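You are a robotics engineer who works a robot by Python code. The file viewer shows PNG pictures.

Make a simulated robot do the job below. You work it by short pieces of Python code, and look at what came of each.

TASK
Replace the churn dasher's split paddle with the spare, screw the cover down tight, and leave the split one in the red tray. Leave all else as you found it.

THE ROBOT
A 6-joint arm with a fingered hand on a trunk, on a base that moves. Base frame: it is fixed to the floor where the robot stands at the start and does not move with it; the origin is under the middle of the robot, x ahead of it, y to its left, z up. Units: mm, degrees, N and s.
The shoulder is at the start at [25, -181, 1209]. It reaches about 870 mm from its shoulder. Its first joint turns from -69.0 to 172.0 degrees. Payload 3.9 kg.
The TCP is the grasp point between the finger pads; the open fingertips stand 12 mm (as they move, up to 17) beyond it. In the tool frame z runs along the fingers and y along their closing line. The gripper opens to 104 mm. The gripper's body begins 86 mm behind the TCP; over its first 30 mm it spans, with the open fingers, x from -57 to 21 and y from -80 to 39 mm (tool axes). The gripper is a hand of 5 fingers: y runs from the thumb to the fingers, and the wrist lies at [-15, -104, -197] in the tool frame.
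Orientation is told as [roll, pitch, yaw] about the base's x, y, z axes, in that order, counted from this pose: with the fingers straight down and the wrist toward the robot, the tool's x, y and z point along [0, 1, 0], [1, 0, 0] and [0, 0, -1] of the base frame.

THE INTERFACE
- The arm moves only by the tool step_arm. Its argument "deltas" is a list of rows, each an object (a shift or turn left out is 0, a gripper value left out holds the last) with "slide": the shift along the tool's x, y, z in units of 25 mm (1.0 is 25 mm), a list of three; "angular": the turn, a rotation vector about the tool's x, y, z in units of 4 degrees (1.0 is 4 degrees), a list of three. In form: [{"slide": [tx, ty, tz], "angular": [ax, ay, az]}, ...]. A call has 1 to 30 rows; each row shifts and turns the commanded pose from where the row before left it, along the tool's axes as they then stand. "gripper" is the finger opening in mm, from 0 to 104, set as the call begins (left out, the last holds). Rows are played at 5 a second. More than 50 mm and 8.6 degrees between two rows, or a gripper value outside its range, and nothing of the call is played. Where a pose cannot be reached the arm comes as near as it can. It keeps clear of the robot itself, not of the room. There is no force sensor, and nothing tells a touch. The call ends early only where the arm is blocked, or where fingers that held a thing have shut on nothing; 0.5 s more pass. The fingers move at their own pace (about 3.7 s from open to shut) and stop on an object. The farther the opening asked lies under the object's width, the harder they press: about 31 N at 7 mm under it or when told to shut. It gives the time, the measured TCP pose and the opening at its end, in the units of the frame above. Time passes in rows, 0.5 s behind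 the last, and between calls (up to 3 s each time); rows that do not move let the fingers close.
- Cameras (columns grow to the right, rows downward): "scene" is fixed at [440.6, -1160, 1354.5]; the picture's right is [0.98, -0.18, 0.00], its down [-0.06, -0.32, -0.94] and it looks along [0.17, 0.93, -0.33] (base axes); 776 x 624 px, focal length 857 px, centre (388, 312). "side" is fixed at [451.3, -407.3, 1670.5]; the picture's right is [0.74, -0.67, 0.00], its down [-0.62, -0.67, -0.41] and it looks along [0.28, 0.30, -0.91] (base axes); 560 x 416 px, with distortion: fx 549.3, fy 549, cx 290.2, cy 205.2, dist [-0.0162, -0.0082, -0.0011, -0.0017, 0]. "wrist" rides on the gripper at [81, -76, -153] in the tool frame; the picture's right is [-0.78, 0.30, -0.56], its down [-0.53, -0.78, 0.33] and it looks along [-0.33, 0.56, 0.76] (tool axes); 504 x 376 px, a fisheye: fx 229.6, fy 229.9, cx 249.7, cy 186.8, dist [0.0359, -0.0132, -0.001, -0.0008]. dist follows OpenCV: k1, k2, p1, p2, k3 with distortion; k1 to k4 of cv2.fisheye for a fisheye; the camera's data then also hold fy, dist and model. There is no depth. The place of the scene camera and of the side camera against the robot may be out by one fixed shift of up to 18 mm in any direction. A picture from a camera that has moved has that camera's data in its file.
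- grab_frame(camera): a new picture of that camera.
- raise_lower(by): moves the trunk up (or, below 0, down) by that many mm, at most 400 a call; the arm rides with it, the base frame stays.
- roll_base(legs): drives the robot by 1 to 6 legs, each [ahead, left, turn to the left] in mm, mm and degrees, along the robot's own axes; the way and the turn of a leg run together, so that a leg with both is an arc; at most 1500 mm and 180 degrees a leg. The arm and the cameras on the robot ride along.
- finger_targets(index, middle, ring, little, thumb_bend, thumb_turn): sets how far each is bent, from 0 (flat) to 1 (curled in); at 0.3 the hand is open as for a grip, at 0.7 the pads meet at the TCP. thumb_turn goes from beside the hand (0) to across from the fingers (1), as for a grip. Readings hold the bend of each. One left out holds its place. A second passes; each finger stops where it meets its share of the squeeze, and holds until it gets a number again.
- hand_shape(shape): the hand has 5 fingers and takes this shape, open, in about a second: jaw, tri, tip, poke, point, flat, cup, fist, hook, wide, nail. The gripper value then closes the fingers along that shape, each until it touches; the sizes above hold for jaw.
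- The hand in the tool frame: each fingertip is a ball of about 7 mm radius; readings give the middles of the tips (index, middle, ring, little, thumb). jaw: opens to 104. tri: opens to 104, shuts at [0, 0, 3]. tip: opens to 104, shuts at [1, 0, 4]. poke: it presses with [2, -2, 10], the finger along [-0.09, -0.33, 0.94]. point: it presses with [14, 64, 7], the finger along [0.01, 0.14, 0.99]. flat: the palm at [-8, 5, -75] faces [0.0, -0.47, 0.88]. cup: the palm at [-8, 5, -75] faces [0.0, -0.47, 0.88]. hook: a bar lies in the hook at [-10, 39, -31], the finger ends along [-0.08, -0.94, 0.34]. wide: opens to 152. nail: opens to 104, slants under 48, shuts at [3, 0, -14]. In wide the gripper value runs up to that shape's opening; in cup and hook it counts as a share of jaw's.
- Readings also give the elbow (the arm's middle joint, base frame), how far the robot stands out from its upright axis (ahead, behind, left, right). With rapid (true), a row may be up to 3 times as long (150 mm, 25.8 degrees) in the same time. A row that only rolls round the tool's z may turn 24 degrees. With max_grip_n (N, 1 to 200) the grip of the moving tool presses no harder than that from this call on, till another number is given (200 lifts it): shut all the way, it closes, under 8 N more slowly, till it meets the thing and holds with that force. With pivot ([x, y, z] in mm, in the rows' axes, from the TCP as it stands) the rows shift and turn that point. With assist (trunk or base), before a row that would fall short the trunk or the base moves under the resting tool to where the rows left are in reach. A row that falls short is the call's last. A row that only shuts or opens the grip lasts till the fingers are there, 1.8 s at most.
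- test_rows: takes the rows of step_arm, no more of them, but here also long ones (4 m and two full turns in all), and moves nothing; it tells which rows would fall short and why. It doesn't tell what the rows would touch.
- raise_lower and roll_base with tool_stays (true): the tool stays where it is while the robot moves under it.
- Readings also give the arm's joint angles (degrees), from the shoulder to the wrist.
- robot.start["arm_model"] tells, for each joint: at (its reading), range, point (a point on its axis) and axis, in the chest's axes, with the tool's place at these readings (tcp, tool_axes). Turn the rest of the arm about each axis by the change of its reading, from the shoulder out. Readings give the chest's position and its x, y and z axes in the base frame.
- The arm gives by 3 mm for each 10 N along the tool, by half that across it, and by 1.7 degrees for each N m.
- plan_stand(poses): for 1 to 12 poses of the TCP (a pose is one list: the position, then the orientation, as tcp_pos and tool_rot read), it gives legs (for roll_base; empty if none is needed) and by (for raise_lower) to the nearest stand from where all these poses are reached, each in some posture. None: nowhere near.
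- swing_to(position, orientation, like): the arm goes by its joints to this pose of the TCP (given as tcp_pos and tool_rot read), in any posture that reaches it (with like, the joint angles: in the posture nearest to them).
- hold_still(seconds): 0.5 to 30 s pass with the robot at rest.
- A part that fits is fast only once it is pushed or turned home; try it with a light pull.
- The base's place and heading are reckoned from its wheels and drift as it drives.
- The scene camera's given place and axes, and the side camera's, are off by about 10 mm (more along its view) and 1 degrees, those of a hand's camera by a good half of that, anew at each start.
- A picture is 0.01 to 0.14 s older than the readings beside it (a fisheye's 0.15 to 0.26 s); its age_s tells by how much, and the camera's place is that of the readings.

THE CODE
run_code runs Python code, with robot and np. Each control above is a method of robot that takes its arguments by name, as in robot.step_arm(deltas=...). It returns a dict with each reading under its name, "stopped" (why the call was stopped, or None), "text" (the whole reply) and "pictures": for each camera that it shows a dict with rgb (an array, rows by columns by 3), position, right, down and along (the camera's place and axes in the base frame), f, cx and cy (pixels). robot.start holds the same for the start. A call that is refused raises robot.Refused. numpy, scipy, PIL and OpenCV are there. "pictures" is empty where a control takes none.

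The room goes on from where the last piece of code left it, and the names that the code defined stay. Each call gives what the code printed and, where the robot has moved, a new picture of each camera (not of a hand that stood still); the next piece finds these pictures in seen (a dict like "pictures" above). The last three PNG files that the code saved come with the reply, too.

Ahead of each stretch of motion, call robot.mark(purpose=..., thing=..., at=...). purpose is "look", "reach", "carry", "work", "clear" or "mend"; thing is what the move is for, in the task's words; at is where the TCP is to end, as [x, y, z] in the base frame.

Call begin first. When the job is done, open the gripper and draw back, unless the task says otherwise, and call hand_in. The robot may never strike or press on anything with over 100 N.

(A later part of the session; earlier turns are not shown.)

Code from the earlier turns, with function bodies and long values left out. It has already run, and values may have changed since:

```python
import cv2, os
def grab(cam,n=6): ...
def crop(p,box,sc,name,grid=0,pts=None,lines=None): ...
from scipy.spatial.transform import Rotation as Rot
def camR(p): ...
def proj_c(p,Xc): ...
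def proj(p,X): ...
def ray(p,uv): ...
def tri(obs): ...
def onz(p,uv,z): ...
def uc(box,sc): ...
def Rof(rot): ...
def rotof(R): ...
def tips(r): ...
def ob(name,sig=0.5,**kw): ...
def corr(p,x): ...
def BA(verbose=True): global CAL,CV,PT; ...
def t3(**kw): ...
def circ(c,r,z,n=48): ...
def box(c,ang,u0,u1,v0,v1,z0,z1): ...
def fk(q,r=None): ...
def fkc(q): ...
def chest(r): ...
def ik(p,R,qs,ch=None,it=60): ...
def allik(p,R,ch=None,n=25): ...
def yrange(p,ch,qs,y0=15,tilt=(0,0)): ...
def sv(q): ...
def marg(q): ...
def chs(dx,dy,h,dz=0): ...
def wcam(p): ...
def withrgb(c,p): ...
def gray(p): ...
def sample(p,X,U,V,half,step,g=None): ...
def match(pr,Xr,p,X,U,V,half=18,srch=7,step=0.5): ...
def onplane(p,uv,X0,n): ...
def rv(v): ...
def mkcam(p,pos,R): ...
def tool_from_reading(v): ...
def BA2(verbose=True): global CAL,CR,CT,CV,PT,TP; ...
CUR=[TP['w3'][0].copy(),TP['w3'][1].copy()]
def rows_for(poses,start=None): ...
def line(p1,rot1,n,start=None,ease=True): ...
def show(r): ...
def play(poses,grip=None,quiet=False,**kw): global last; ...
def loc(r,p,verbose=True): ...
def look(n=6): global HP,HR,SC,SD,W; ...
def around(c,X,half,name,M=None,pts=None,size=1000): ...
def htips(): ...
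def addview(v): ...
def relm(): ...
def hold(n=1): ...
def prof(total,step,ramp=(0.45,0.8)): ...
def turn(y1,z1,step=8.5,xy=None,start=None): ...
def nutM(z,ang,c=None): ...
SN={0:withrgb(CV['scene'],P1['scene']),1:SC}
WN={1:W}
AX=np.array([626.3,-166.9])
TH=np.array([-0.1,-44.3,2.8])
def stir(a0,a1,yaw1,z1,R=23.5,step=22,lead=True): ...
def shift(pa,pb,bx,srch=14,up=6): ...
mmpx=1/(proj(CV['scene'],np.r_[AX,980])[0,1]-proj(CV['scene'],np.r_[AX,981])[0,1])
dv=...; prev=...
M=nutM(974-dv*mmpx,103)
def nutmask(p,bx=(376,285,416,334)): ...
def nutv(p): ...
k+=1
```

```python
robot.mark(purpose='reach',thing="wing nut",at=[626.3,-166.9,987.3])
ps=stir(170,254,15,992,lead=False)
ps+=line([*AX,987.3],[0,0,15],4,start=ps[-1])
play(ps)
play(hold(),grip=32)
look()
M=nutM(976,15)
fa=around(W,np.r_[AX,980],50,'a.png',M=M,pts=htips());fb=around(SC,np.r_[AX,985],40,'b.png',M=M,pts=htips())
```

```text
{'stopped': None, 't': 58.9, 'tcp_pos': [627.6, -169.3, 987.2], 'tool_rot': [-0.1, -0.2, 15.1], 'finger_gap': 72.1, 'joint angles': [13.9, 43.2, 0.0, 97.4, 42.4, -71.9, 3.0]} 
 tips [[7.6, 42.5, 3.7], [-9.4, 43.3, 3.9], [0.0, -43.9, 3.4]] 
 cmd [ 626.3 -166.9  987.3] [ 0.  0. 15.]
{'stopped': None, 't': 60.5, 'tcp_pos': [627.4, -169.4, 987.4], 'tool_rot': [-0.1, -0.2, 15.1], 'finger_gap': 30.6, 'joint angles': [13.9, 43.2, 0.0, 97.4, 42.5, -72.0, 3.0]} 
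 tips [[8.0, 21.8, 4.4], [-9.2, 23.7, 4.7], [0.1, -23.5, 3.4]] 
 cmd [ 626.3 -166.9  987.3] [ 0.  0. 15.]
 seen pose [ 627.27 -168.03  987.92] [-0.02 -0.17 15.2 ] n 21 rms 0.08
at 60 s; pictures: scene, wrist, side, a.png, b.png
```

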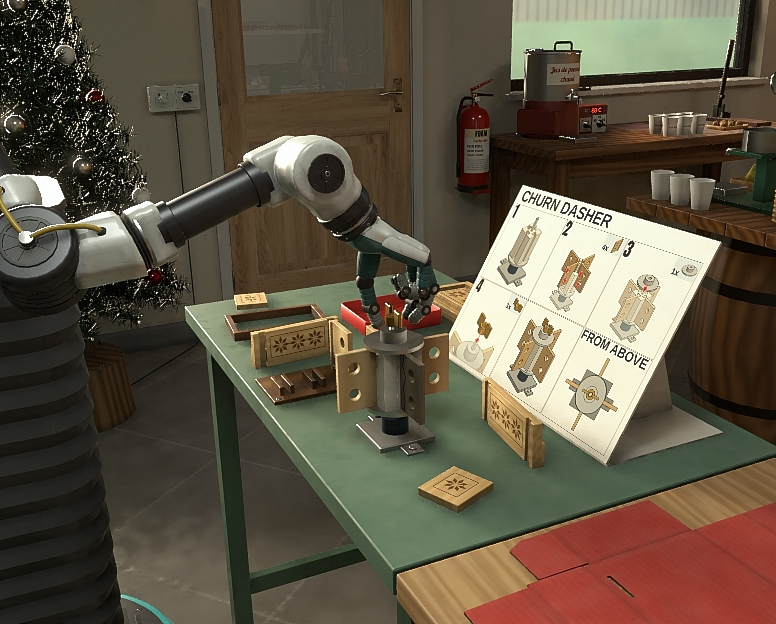

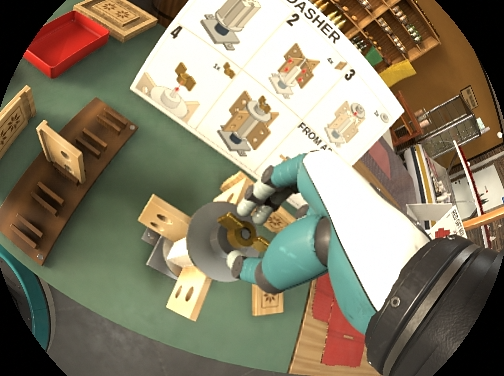

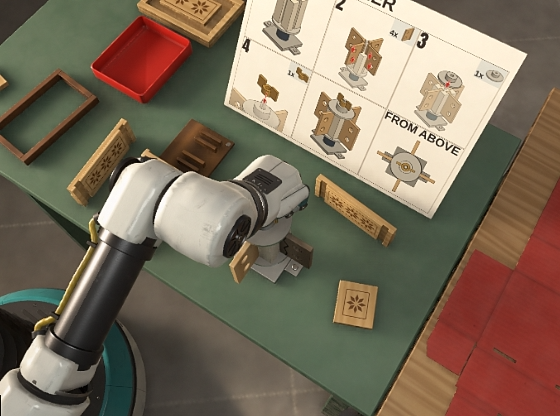

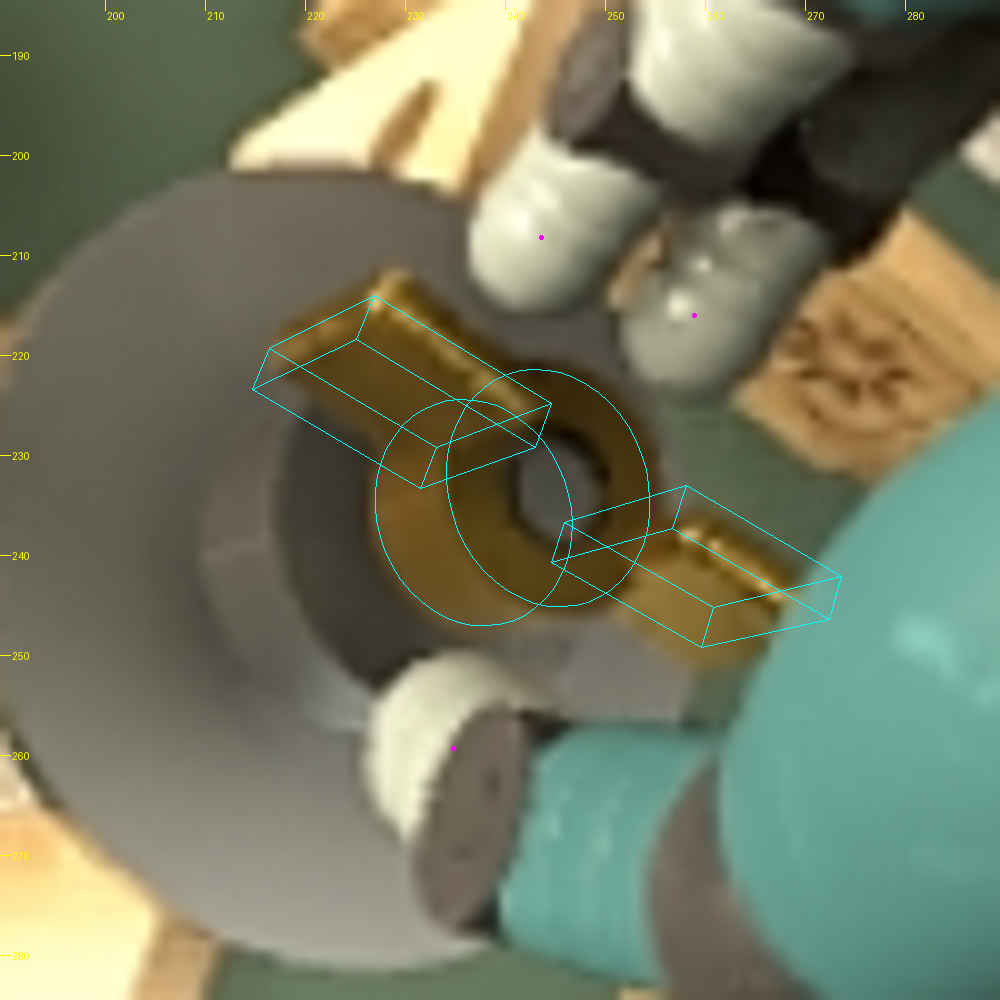

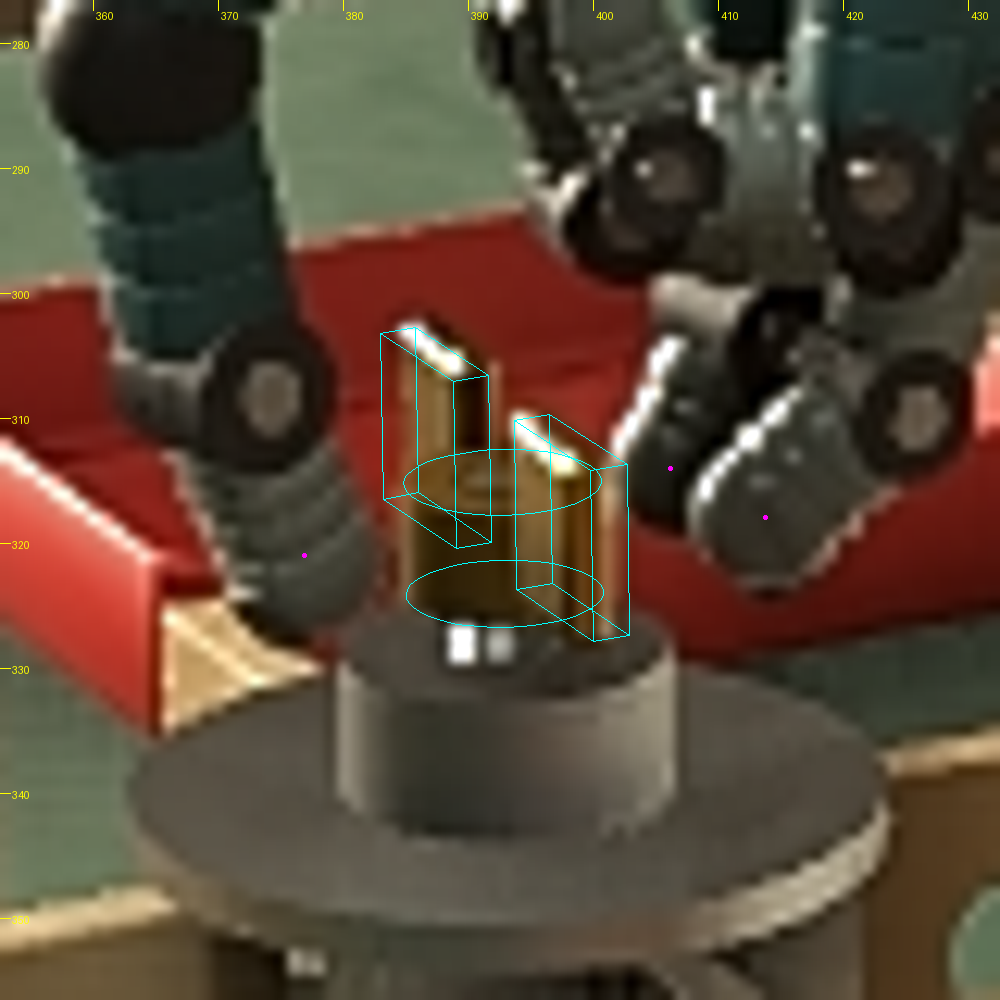

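```python
play(line(CUR[0]+[-0.6,1.0,-1.0],[0,0,15],1)+[(CUR[0]+[-0.6,1.0,-1.0],Rof([0,0,15]))]*5,grip=0,max_grip_n=9)
look();HPg=HP.copy();Wg=W
around(W,np.r_[AX,980],50,'c.png',pts=htips())
robot.mark(purpose='carry',thing="wing nut",at=[626,-167,994])
play(line(CUR[0]+[0,0,7],[0,0,17],3))
look()
M=nutM(976+HP[2]-HPg[2],15)
fa=around(W,np.r_[AX,980],50,'a.png',M=M,pts=htips());fb=around(SC,np.r_[AX,985],40,'b.png',M=M,pts=htips())
```

```text
{'stopped': None, 't': 62.2, 'tcp_pos': [625.7, -168.8, 985.5], 'tool_rot': [-0.1, -0.2, 15.1], 'finger_gap': 12.1, 'joint angles': [13.6, 43.2, 0.0, 97.6, 42.4, -71.8, 3.2]} 
 tips [[8.2, 12.9, 4.2], [-9.0, 11.6, 4.3], [-0.4, -16.1, 3.1]] 
 cmd [ 625.7 -165.9  986.3] [ 0.  0. 15.]
 seen pose [ 626.25 -167.5   986.76] [-0.   -0.23 15.19] n 21 rms 0.07
{'stopped': None, 't': 63.3, 'tcp_pos': [627.4, -168.4, 992.1], 'tool_rot': [0.0, -0.2, 16.9], 'finger_gap': 11.5, 'joint angles': [14.2, 43.9, 0.0, 97.8, 44.2, -72.6, 1.7]} 
 tips [[8.2, 12.9, 4.2], [-9.0, 11.0, 2.8], [-1.1, -15.6, 2.3]] 
 cmd [ 625.7 -165.9  993.3] [ 0.  0. 17.]
 seen pose [ 626.85 -166.62  991.91] [ 0.06 -0.01 16.9 ] n 23 rms 0.09
at 63 s; pictures: scene, wrist, side, c.png, a.png, b.png
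```

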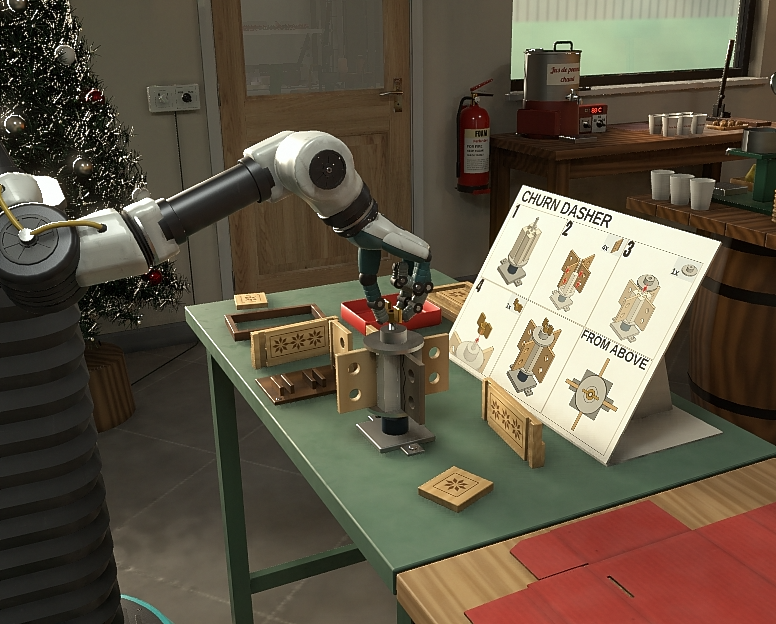

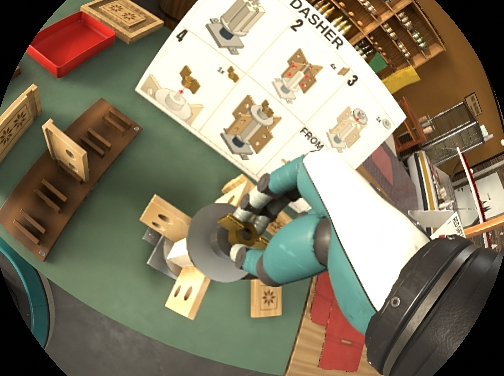

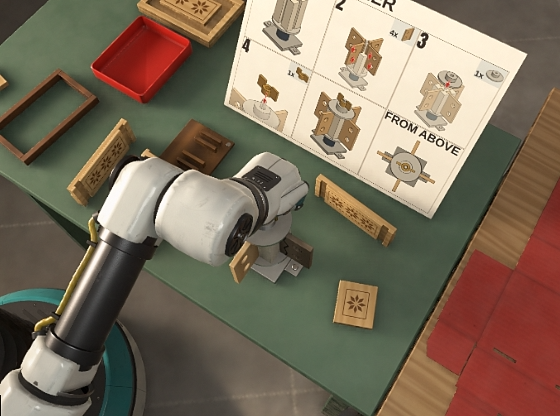

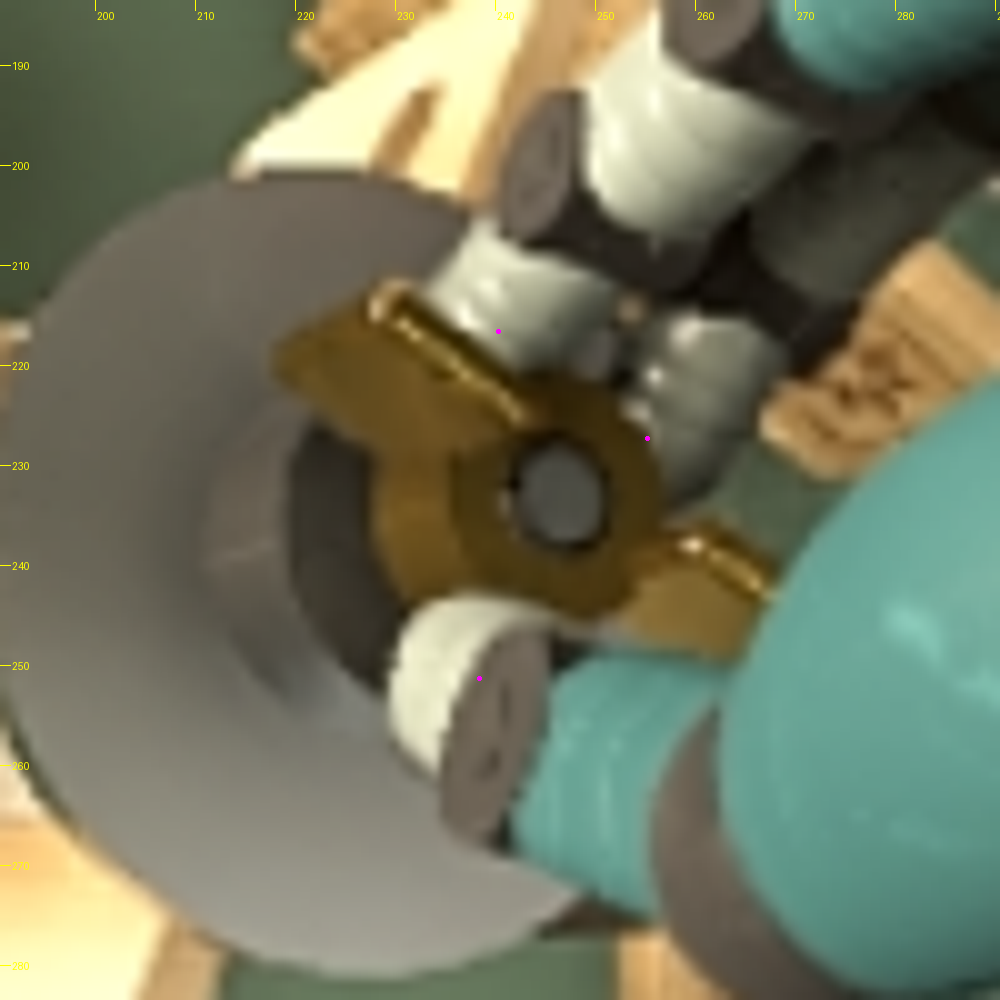

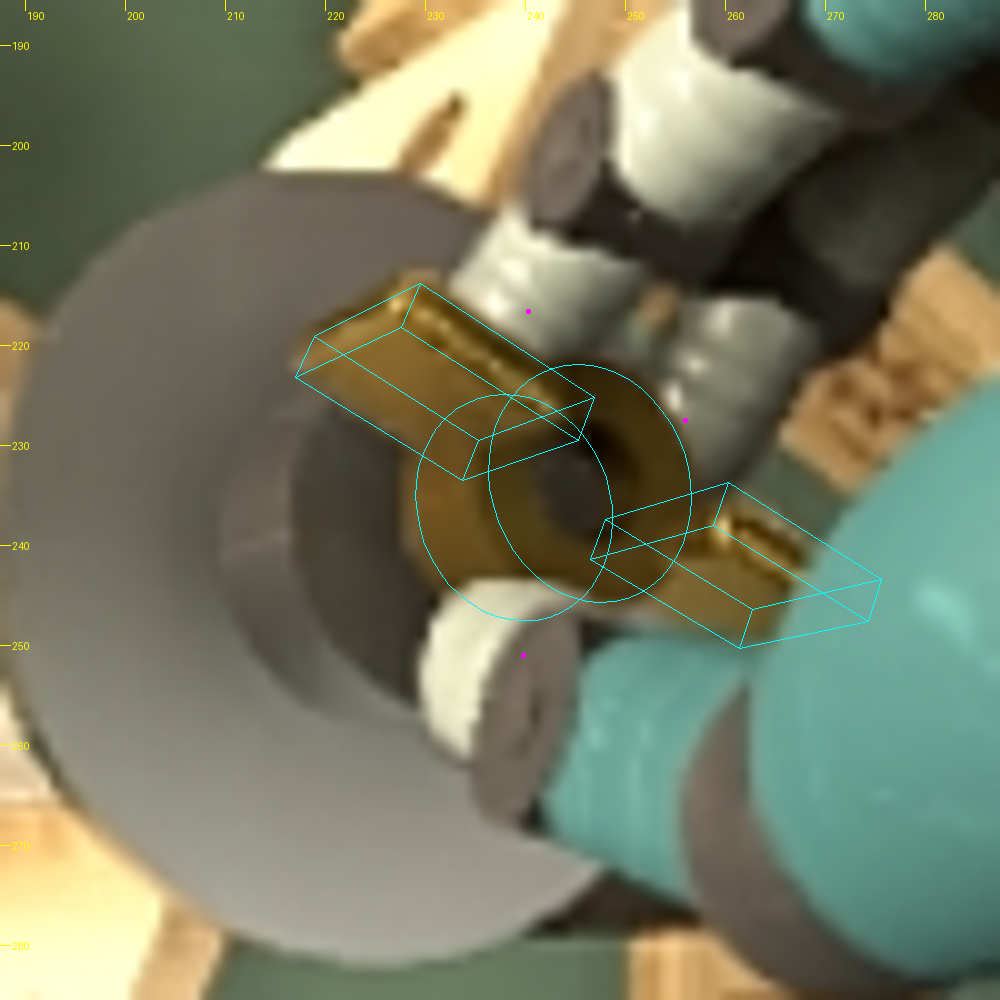

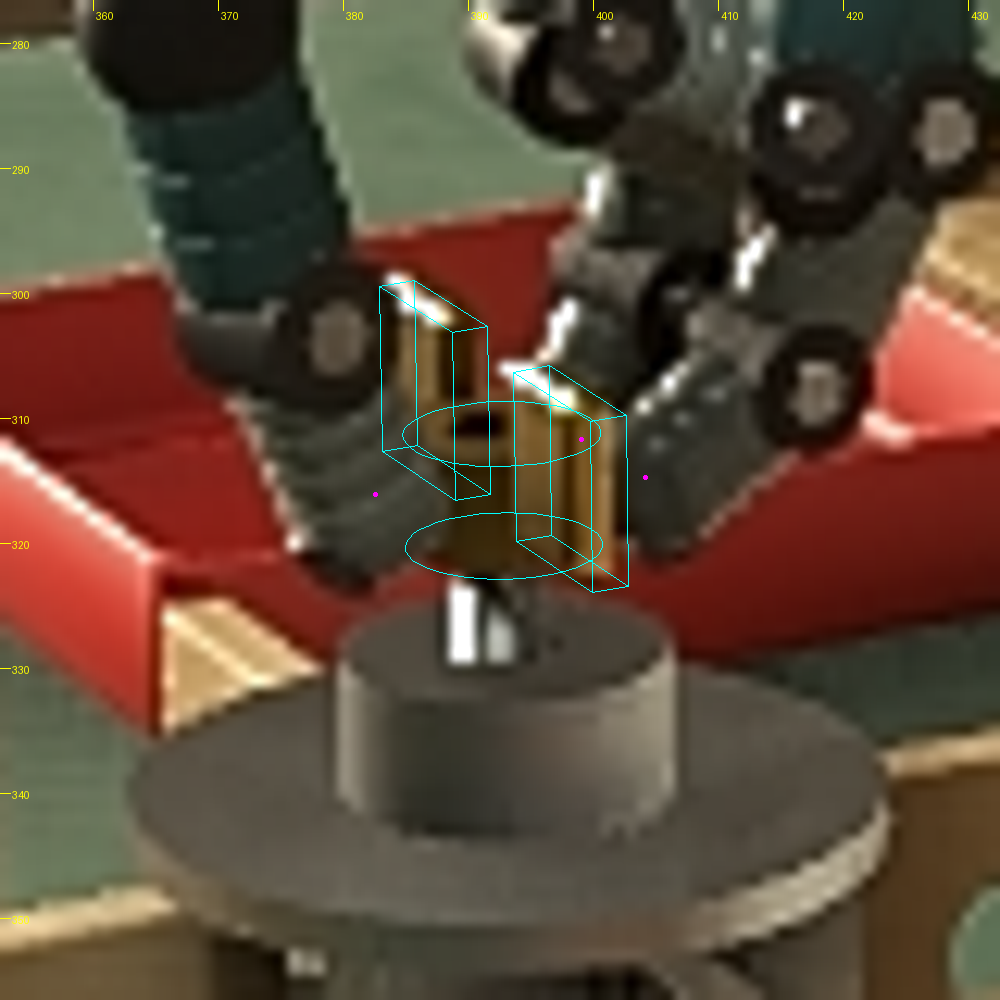

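```python
A0=np.radians(15);UU=np.array([np.cos(A0),np.sin(A0),0]);VV=np.array([-np.sin(A0),np.cos(A0),0])
def D(u,v,z): return np.r_[AX,0]+u*UU+v*VV+[0,0,z]
def toD(X): X=np.array(X);d_=X-np.r_[AX,0];return np.array([d_@UU,d_@VV,X[...,2]]).T
def path(wps,vmax=32,v0=5,v1=5,blend=25,amax=8.0,start=None,acc=9):
    """flowing path through waypoints [(pos,rot)], corners rounded"""
    p,R=start or CUR;Ps=[np.array(p)]+[np.array(w_[0],float) for w_ in wps];Rs=[R]+[Rof(w_[1]) if np.ndim(w_[1])==1 else w_[1] for w_ in wps]
    n=len(Ps);L=[max(np.linalg.norm(Ps[i+1]-Ps[i]),1e-3) for i in range(n-1)]
    def at(t):
        i=min(int(t),n-2);a=t-i;return Ps[i]+(Ps[i+1]-Ps[i])*a
    def Rat(t):
        i=min(int(t),n-2);a=t-i;return Rot.from_rotvec(Rot.from_matrix(Rs[i+1]@Rs[i].T).as_rotvec()*a).as_matrix()@Rs[i]
    bl=blend if np.ndim(blend) else [blend]*(n-2)
    def pos(t):
        i=int(round(t))
        if 0<i<n-1:
            b=bl[i-1];a0=min(b/L[i-1],.5);a1=min(b/L[i],.5)
            if i-a0<t<i+a1:
                s_=0.5*(t-i+a0)/a0 if t<i else .5+.5*(t-i)/a1
                return (1-s_)**2*at(i-a0)+2*s_*(1-s_)*Ps[i]+s_*s_*at(i+a1)
        return at(t)
    ts=np.linspace(0,n-1,200*(n-1)+1);X=np.array([pos(t) for t in ts])
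    an=np.array([np.degrees(Rot.from_matrix(Rs[i+1]@Rs[i].T).magnitude())/200 for i in range(n-1)]).repeat(200)
    ds=np.maximum(np.maximum(np.linalg.norm(np.diff(X,axis=0),axis=1),an*vmax/amax),1e-6);s_=np.r_[0,np.cumsum(ds)];sm=(s_[1:]+s_[:-1])/2
    v=np.minimum(vmax,np.minimum(np.sqrt(v0**2+2*acc*sm),np.sqrt(v1**2+2*acc*(s_[-1]-sm))))
    Tt=np.r_[0,np.cumsum(ds/v)];N=int(np.ceil(Tt[-1]))
    return [(pos(t),Rat(t)) for t in np.interp(np.arange(1,N+1)/N*Tt[-1],Tt,ts)]
Y=[0,0,15]
NUT=(-75,-98)
robot.mark(purpose='carry',thing="wing nut",at=D(*NUT,831.5).round(1).tolist())
ps=line(CUR[0]+[0,0,14],Y,3,ease=False)
ps+=path([(CUR[0]+[0,0,30],Y),(D(*NUT,1015),Y),(D(*NUT,840),Y)],start=ps[-1],blend=[12,45])
print(len(ps));print(toD([p for p,R in ps]))
play(ps)
look()
M=nutM(HP[2]-10.8,15,HP[:2])
fa=around(W,HP,50,'a.png',M=M,pts=htips());fb=around(SC,HP,40,'b.png',M=M,pts=htips())
```

```text
15
[[  -0.32    1.12  997.97]
 [  -0.32    1.12 1002.63]
 [  -0.32    1.12 1007.3 ]
 [  -0.37    1.06 1016.53]
 [  -9.36  -10.88 1022.3 ]
 [ -25.31  -32.05 1020.52]
 [ -44.15  -57.05 1018.43]
 [ -62.45  -81.34 1011.83]
 [ -73.7   -96.27  987.75]
 [ -75.    -98.    956.54]
 [ -75.    -98.    925.14]
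 [ -75.    -98.    893.77]
 [ -75.    -98.    867.18]
 [ -75.    -98.    849.27]
 [ -75.    -98.    840.  ]]
{'stopped': None, 't': 66.7, 'tcp_pos': [579.7, -285.4, 840.5], 'tool_rot': [-0.1, -0.1, 15.3], 'finger_gap': 10.4, 'joint angles': [2.4, 47.8, 0.0, 75.2, 58.9, -46.5, -18.2]} 
 tips [[9.0, 13.4, 4.6], [-8.9, 11.3, 3.9], [1.3, -15.4, 2.8]] 
 cmd [ 579.22 -280.97  840.  ] [ 0.  0. 15.]
 seen pose [ 579.58 -283.66  840.91] [-0.08 -0.07 15.31] n 4 rms 0.06
at 67 s; pictures: scene, wrist, side, a.png, b.png
```

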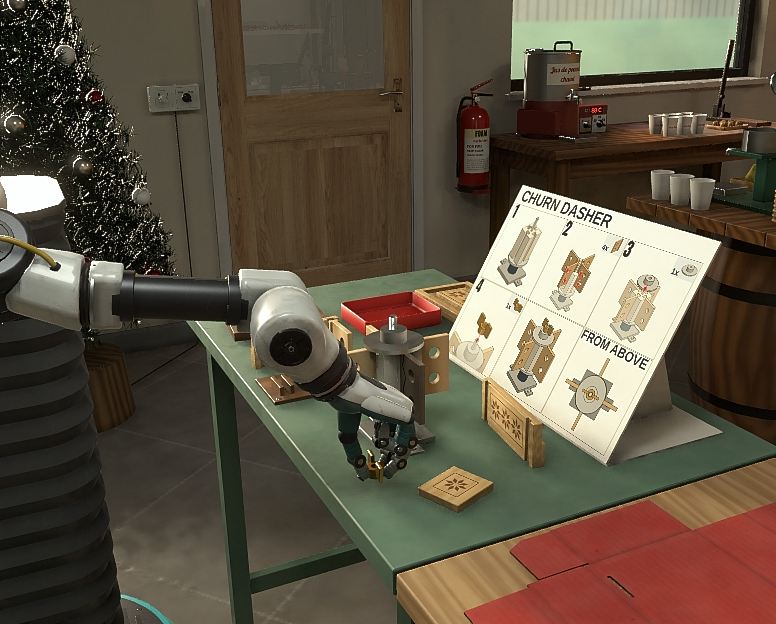

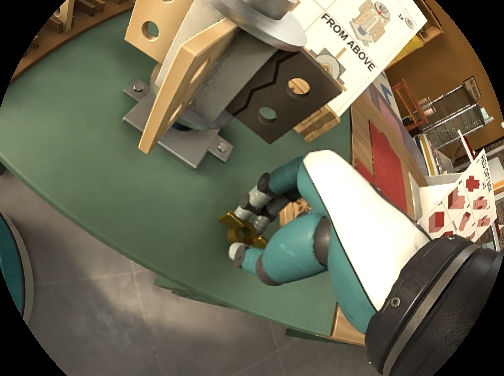

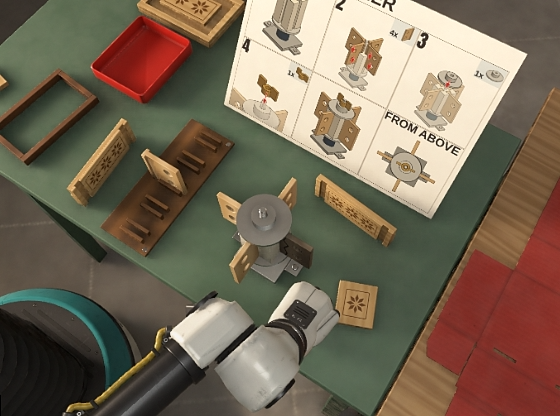

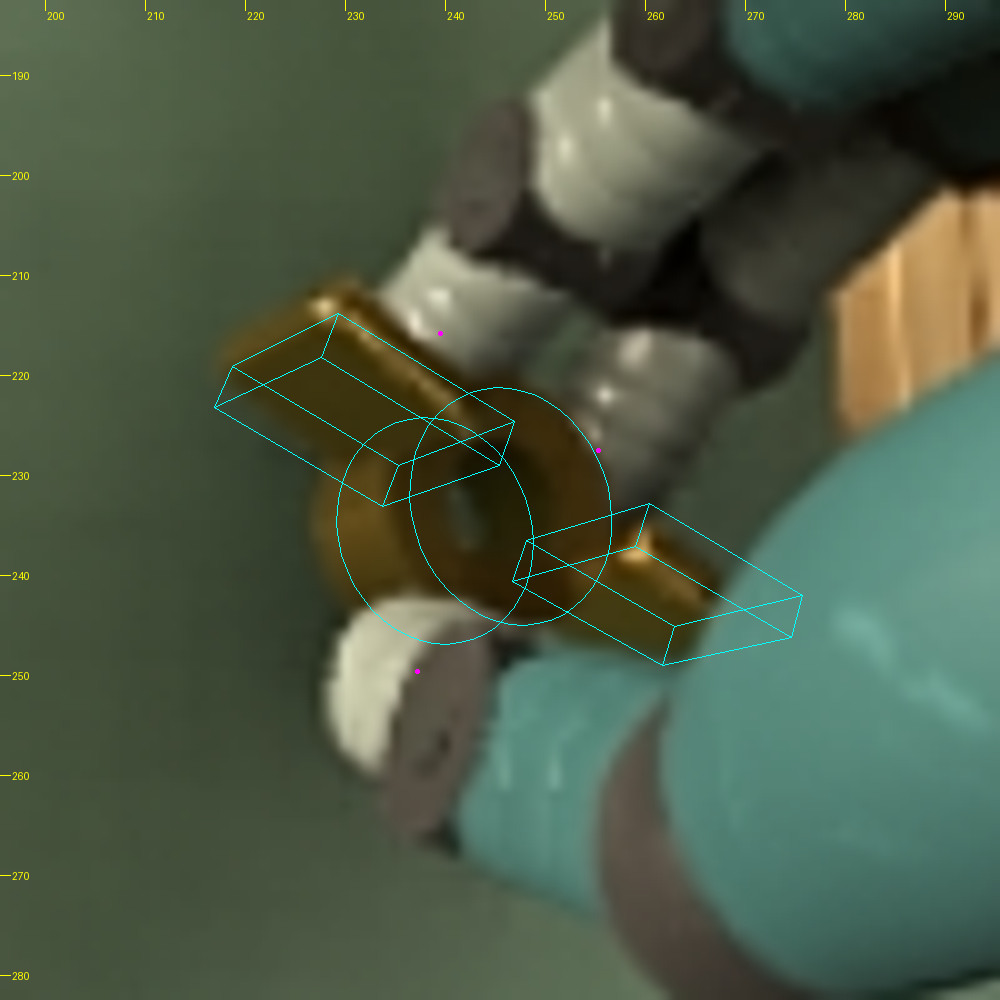

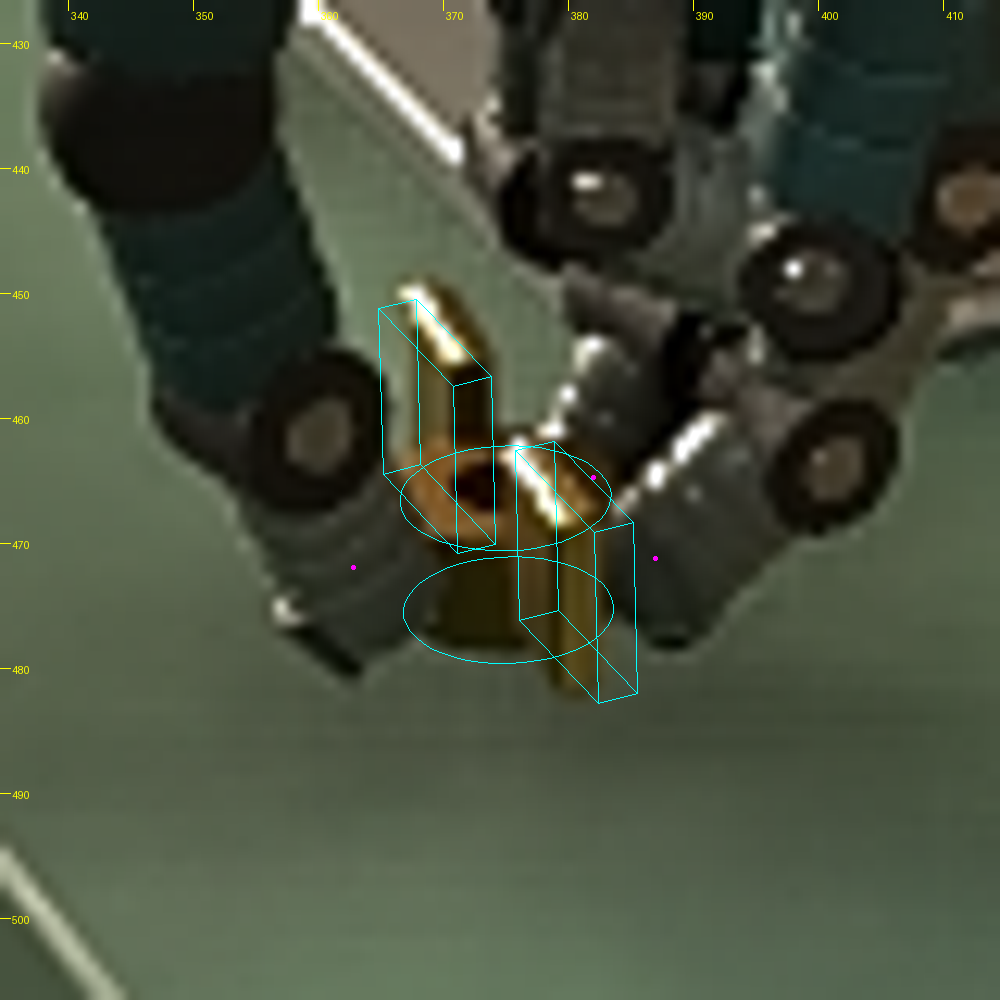

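```python
addview('w7');W7=W;SC7=SC;SD7=SD
play(line(CUR[0]+[0,0,-9.5],Y,3))
robot.mark(purpose='clear',thing="wing nut",at=CUR[0].round(1).tolist())
play(hold(),grip=34,max_grip_n=12)
look();HPn=HP.copy();CURn=CUR[0].copy()
M=nutM(820.3,15,HP[:2])
fa=around(W,HP,50,'a.png',M=M,pts=htips());fb=around(SC,HP,40,'b.png',M=M,pts=htips())
around(SD,np.r_[AX,970],35,'c.png')
```

```text
{'stopped': None, 't': 67.6, 'tcp_pos': [580.5, -283.6, 832.6], 'tool_rot': [-0.1, -0.1, 15.2], 'finger_gap': 10.3, 'joint angles': [3.5, 46.6, 0.0, 73.4, 58.5, -46.2, -19.7]} 
 tips [[9.0, 13.4, 4.6], [-8.9, 11.3, 3.9], [0.3, -16.3, 3.2]] 
 cmd [ 579.22 -280.97  830.5 ] [ 0.  0. 15.]
{'stopped': None, 't': 69.6, 'tcp_pos': [580.2, -283.1, 832.3], 'tool_rot': [-0.1, -0.1, 15.2], 'finger_gap': 30.8, 'joint angles': [3.5, 46.5, 0.0, 73.3, 58.5, -46.2, -19.8]} 
 tips [[8.8, 24.5, 4.3], [-9.2, 24.9, 3.9], [0.3, -24.7, 2.9]] 
 cmd [ 579.22 -280.97  830.5 ] [ 0.  0. 15.]
 seen pose [ 580.62 -282.56  832.24] [-0.06 -0.05 15.2 ] n 3 rms 0.04
at 70 s; pictures: scene, wrist, side, a.png, b.png, c.png
```

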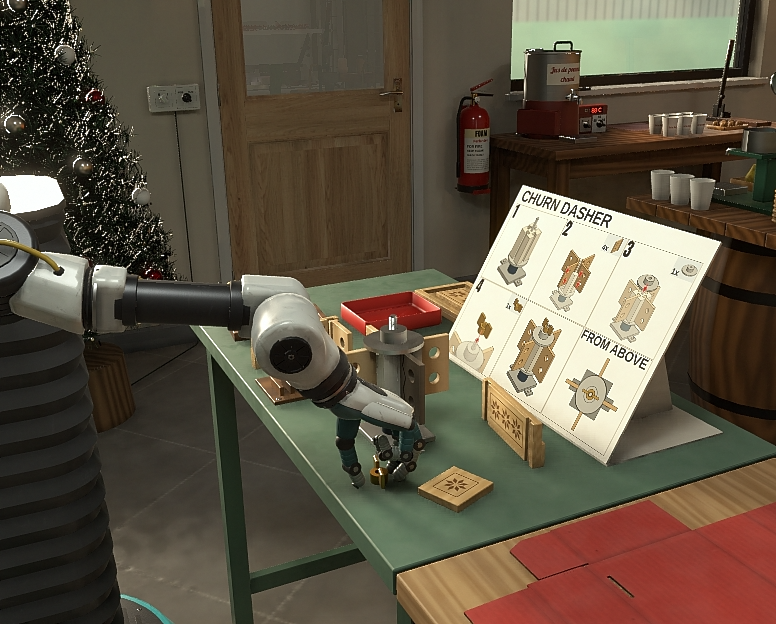

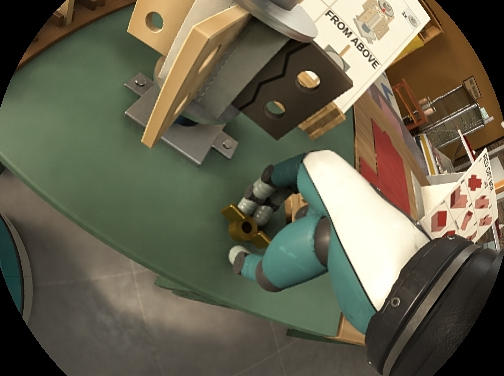

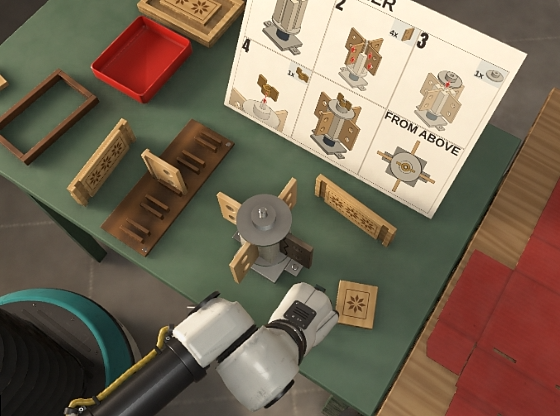

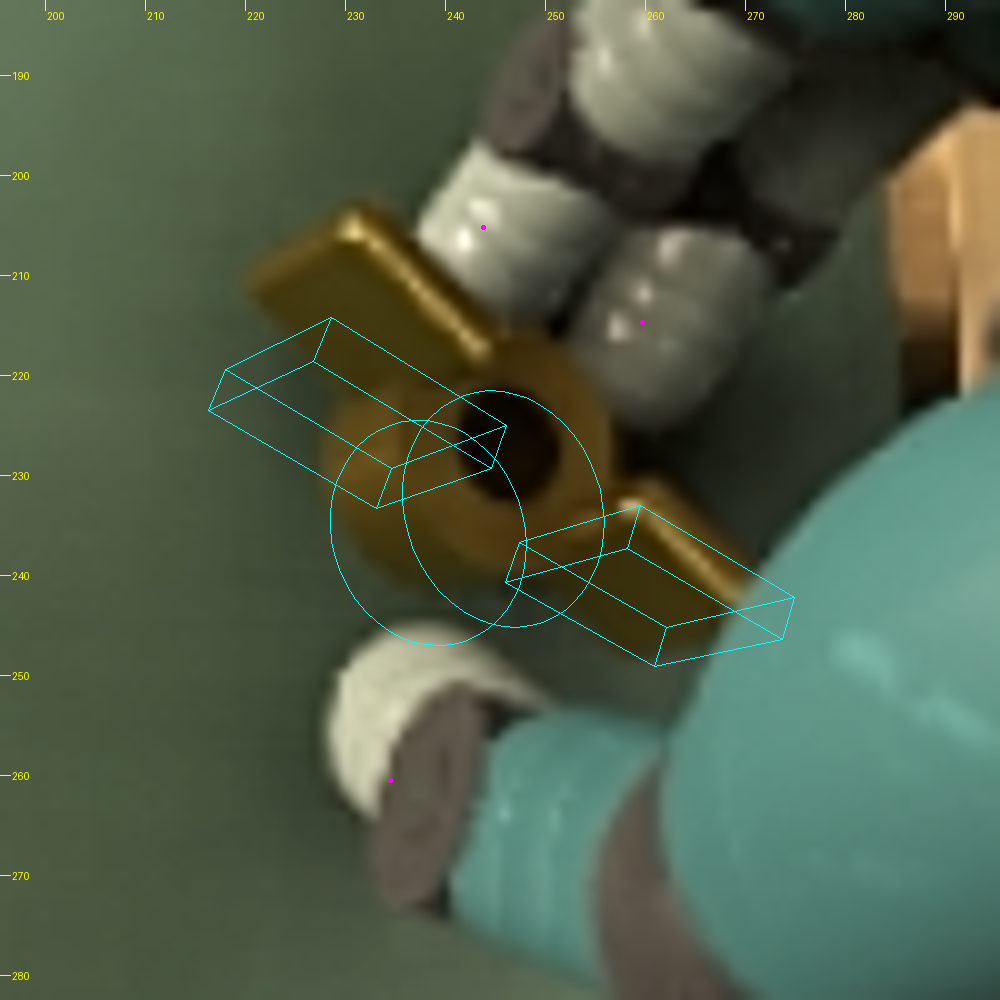

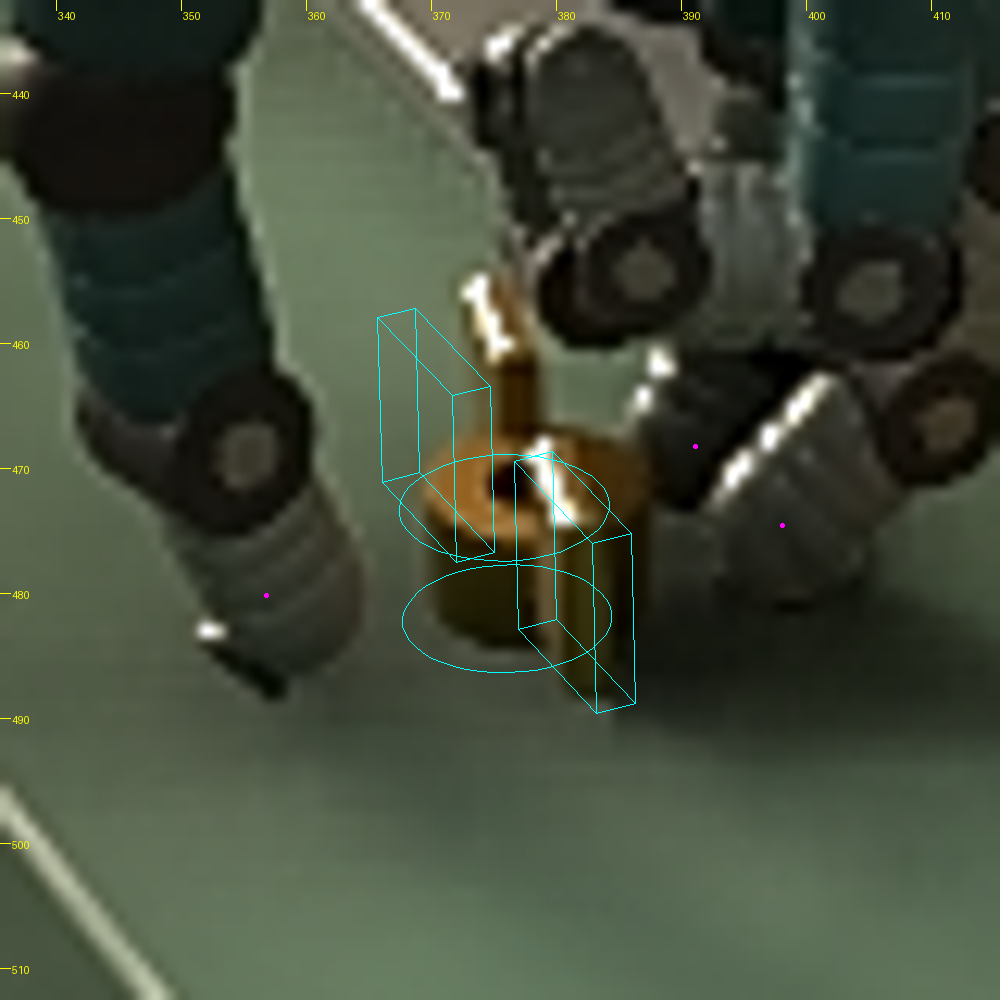

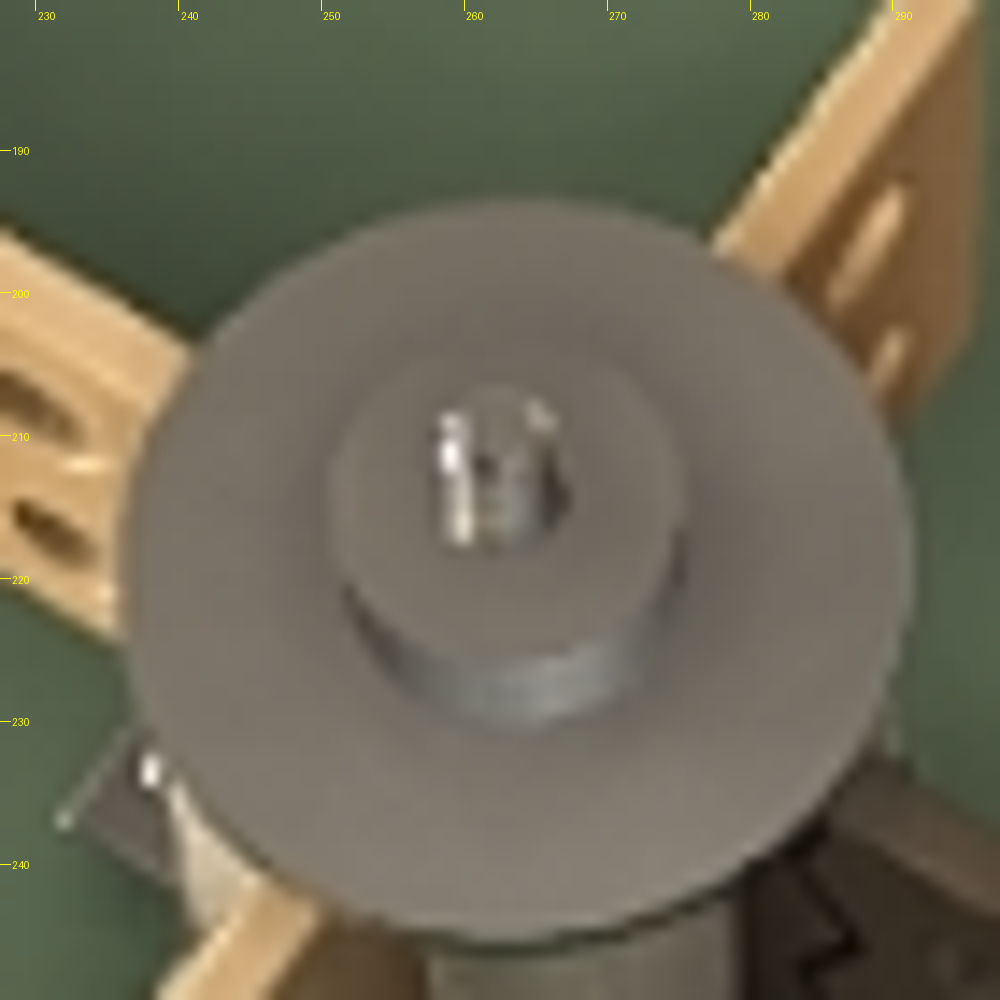

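```python
CUR[0]=CUR[0]+[0.8,-1.3,0.8]
robot.mark(purpose='reach',thing="cover",at=D(0,0,968).round(1).tolist())
ps=path([(D(NUT[0],NUT[1],1012),Y),(D(0,0,1012),Y),(D(0,0,968),Y)],blend=[40,18],v1=3)
play(ps,grip=50)
look()
def covM(z,c=None):
    c=AX if c is None else c
    return [circ(c,38.5,z),circ(c,38.5,z+5),circ(c,17,z+5),circ(c,17,z+19),circ(c,6,z+19)]
M=covM(950.3)
fa=around(W,D(0,0,960),55,'a.png',M=M,pts=htips());fb=around(SC,HP,45,'b.png',M=M,pts=htips())
```

```text
{'stopped': None, 't': 72.9, 'tcp_pos': [625.8, -167.9, 968.8], 'tool_rot': [-0.1, 0.0, 15.2], 'finger_gap': 51.4, 'joint angles': [12.8, 41.5, 0.0, 96.1, 41.0, -70.2, 2.0]} 
 tips [[8.6, 32.5, 2.5], [-9.3, 32.0, 4.0], [0.6, -33.2, 3.2]] 
 cmd [ 626.3 -166.9  968. ] [ 0.  0. 15.]
 seen pose [ 625.46 -165.73  968.96] [-0.02 -0.   15.16] n 21 rms 0.07
at 73 s; pictures: scene, wrist, side, a.png, b.png
```

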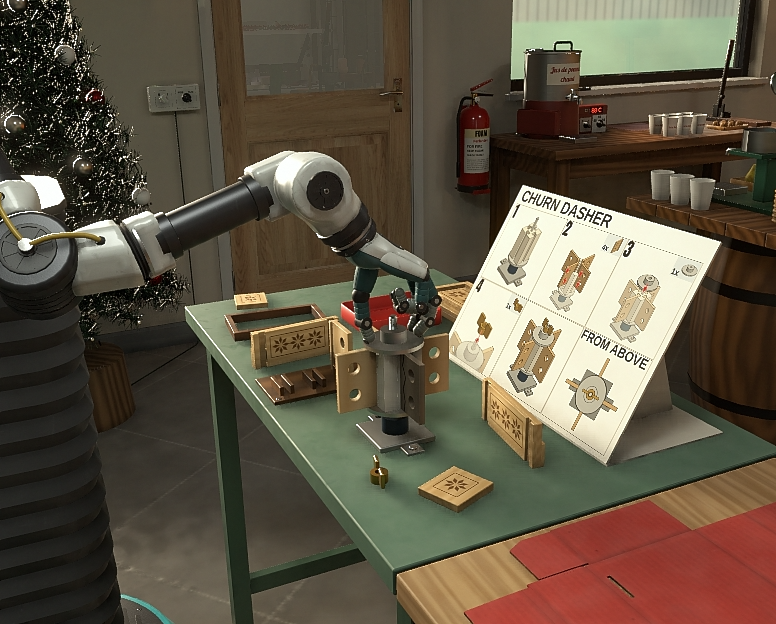

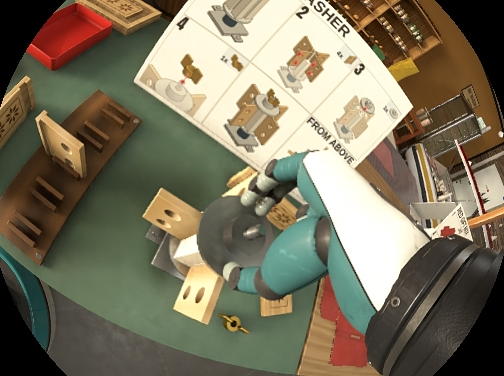

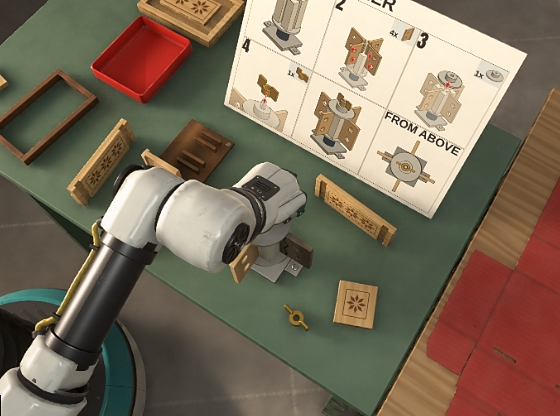

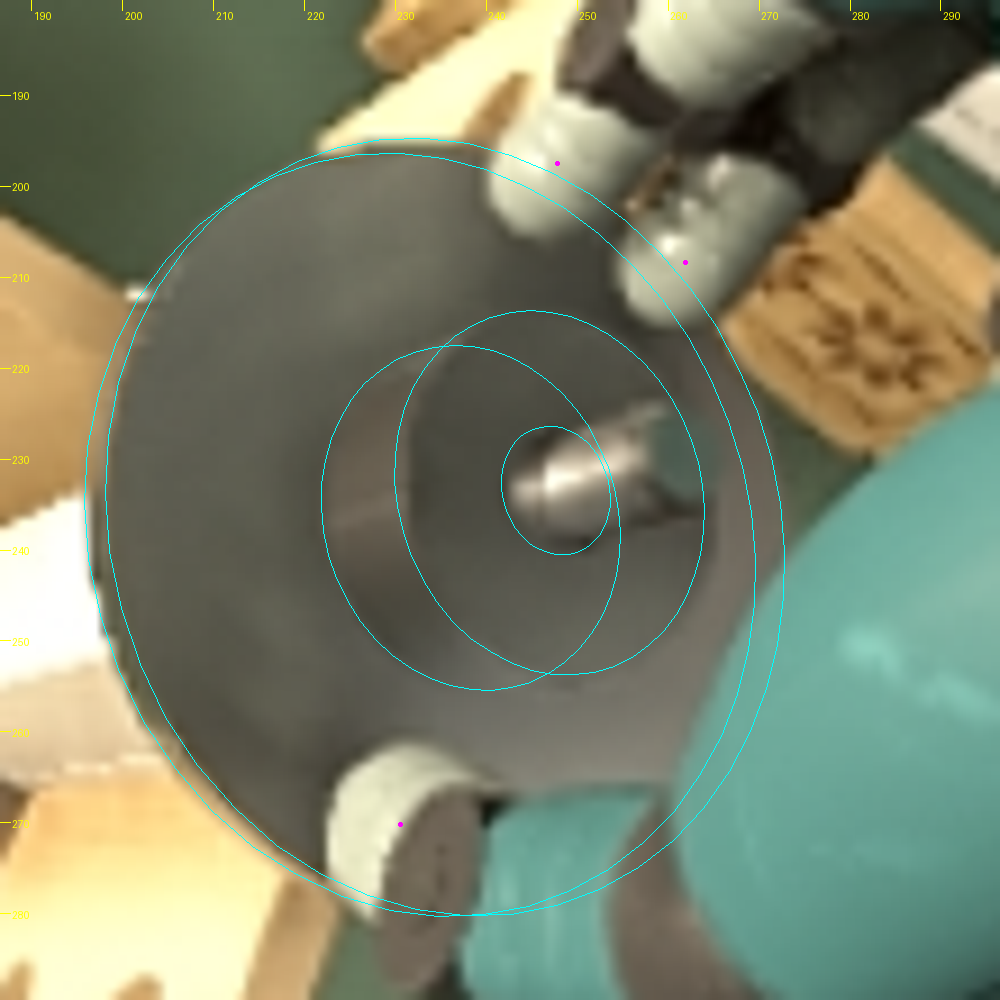

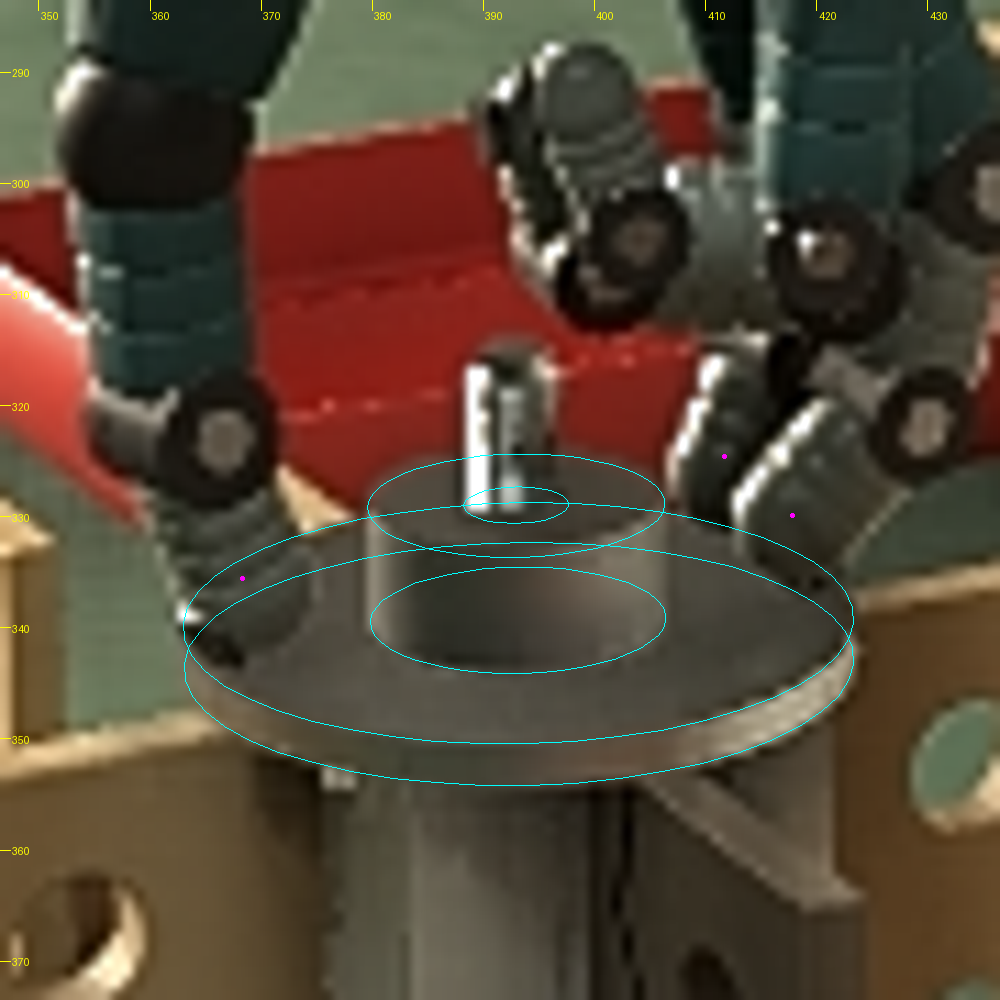

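```python
g=CUR[0]+[0.6,-0.8,-1.3]
play([(g,Rof(Y))]*6,grip=0,max_grip_n=14)
look();HPc=HP.copy();Wc=W
around(W,D(0,0,960),55,'c.png',pts=htips())
robot.mark(purpose='carry',thing="cover",at=D(0,0,1018).round(1).tolist())
play(path([(g+[0,0,50],Y)],vmax=10,v0=3))
look()
M=covM(950.3+HP[2]-HPc[2])
fa=around(W,HP,55,'a.png',M=M,pts=htips());fb=around(SC,HP-[0,0,25],50,'b.png',M=M,pts=htips())
```

```text
{'stopped': None, 't': 74.5, 'tcp_pos': [626.2, -167.2, 967.5], 'tool_rot': [-0.1, 0.0, 15.2], 'finger_gap': 29.8, 'joint angles': [13.1, 41.3, 0.0, 95.6, 41.0, -70.2, 1.6]} 
 tips [[8.2, 19.9, 2.4], [-8.7, 18.9, 4.6], [0.0, -23.4, 2.2]] 
 cmd [ 626.9 -167.7  966.7] [ 0.  0. 15.]
 seen pose [ 626.5  -166.61  967.69] [-0.   -0.02 15.13] n 21 rms 0.07
{'stopped': None, 't': 76.2, 'tcp_pos': [627.0, -167.1, 1017.2], 'tool_rot': [-0.1, 0.0, 15.2], 'finger_gap': 27.4, 'joint angles': [15.5, 45.2, 0.0, 100.1, 44.0, -75.5, 5.2]} 
 tips [[8.2, 19.9, 2.4], [-7.6, 18.2, 3.3], [-0.1, -21.8, 2.7]] 
 cmd [ 626.9 -167.7 1016.7] [ 0.  0. 15.]
 seen pose [ 627.   -166.37 1015.77] [-0.05  0.07 15.18] n 23 rms 0.10
at 76 s; pictures: scene, wrist, side, c.png, a.png, b.png
```

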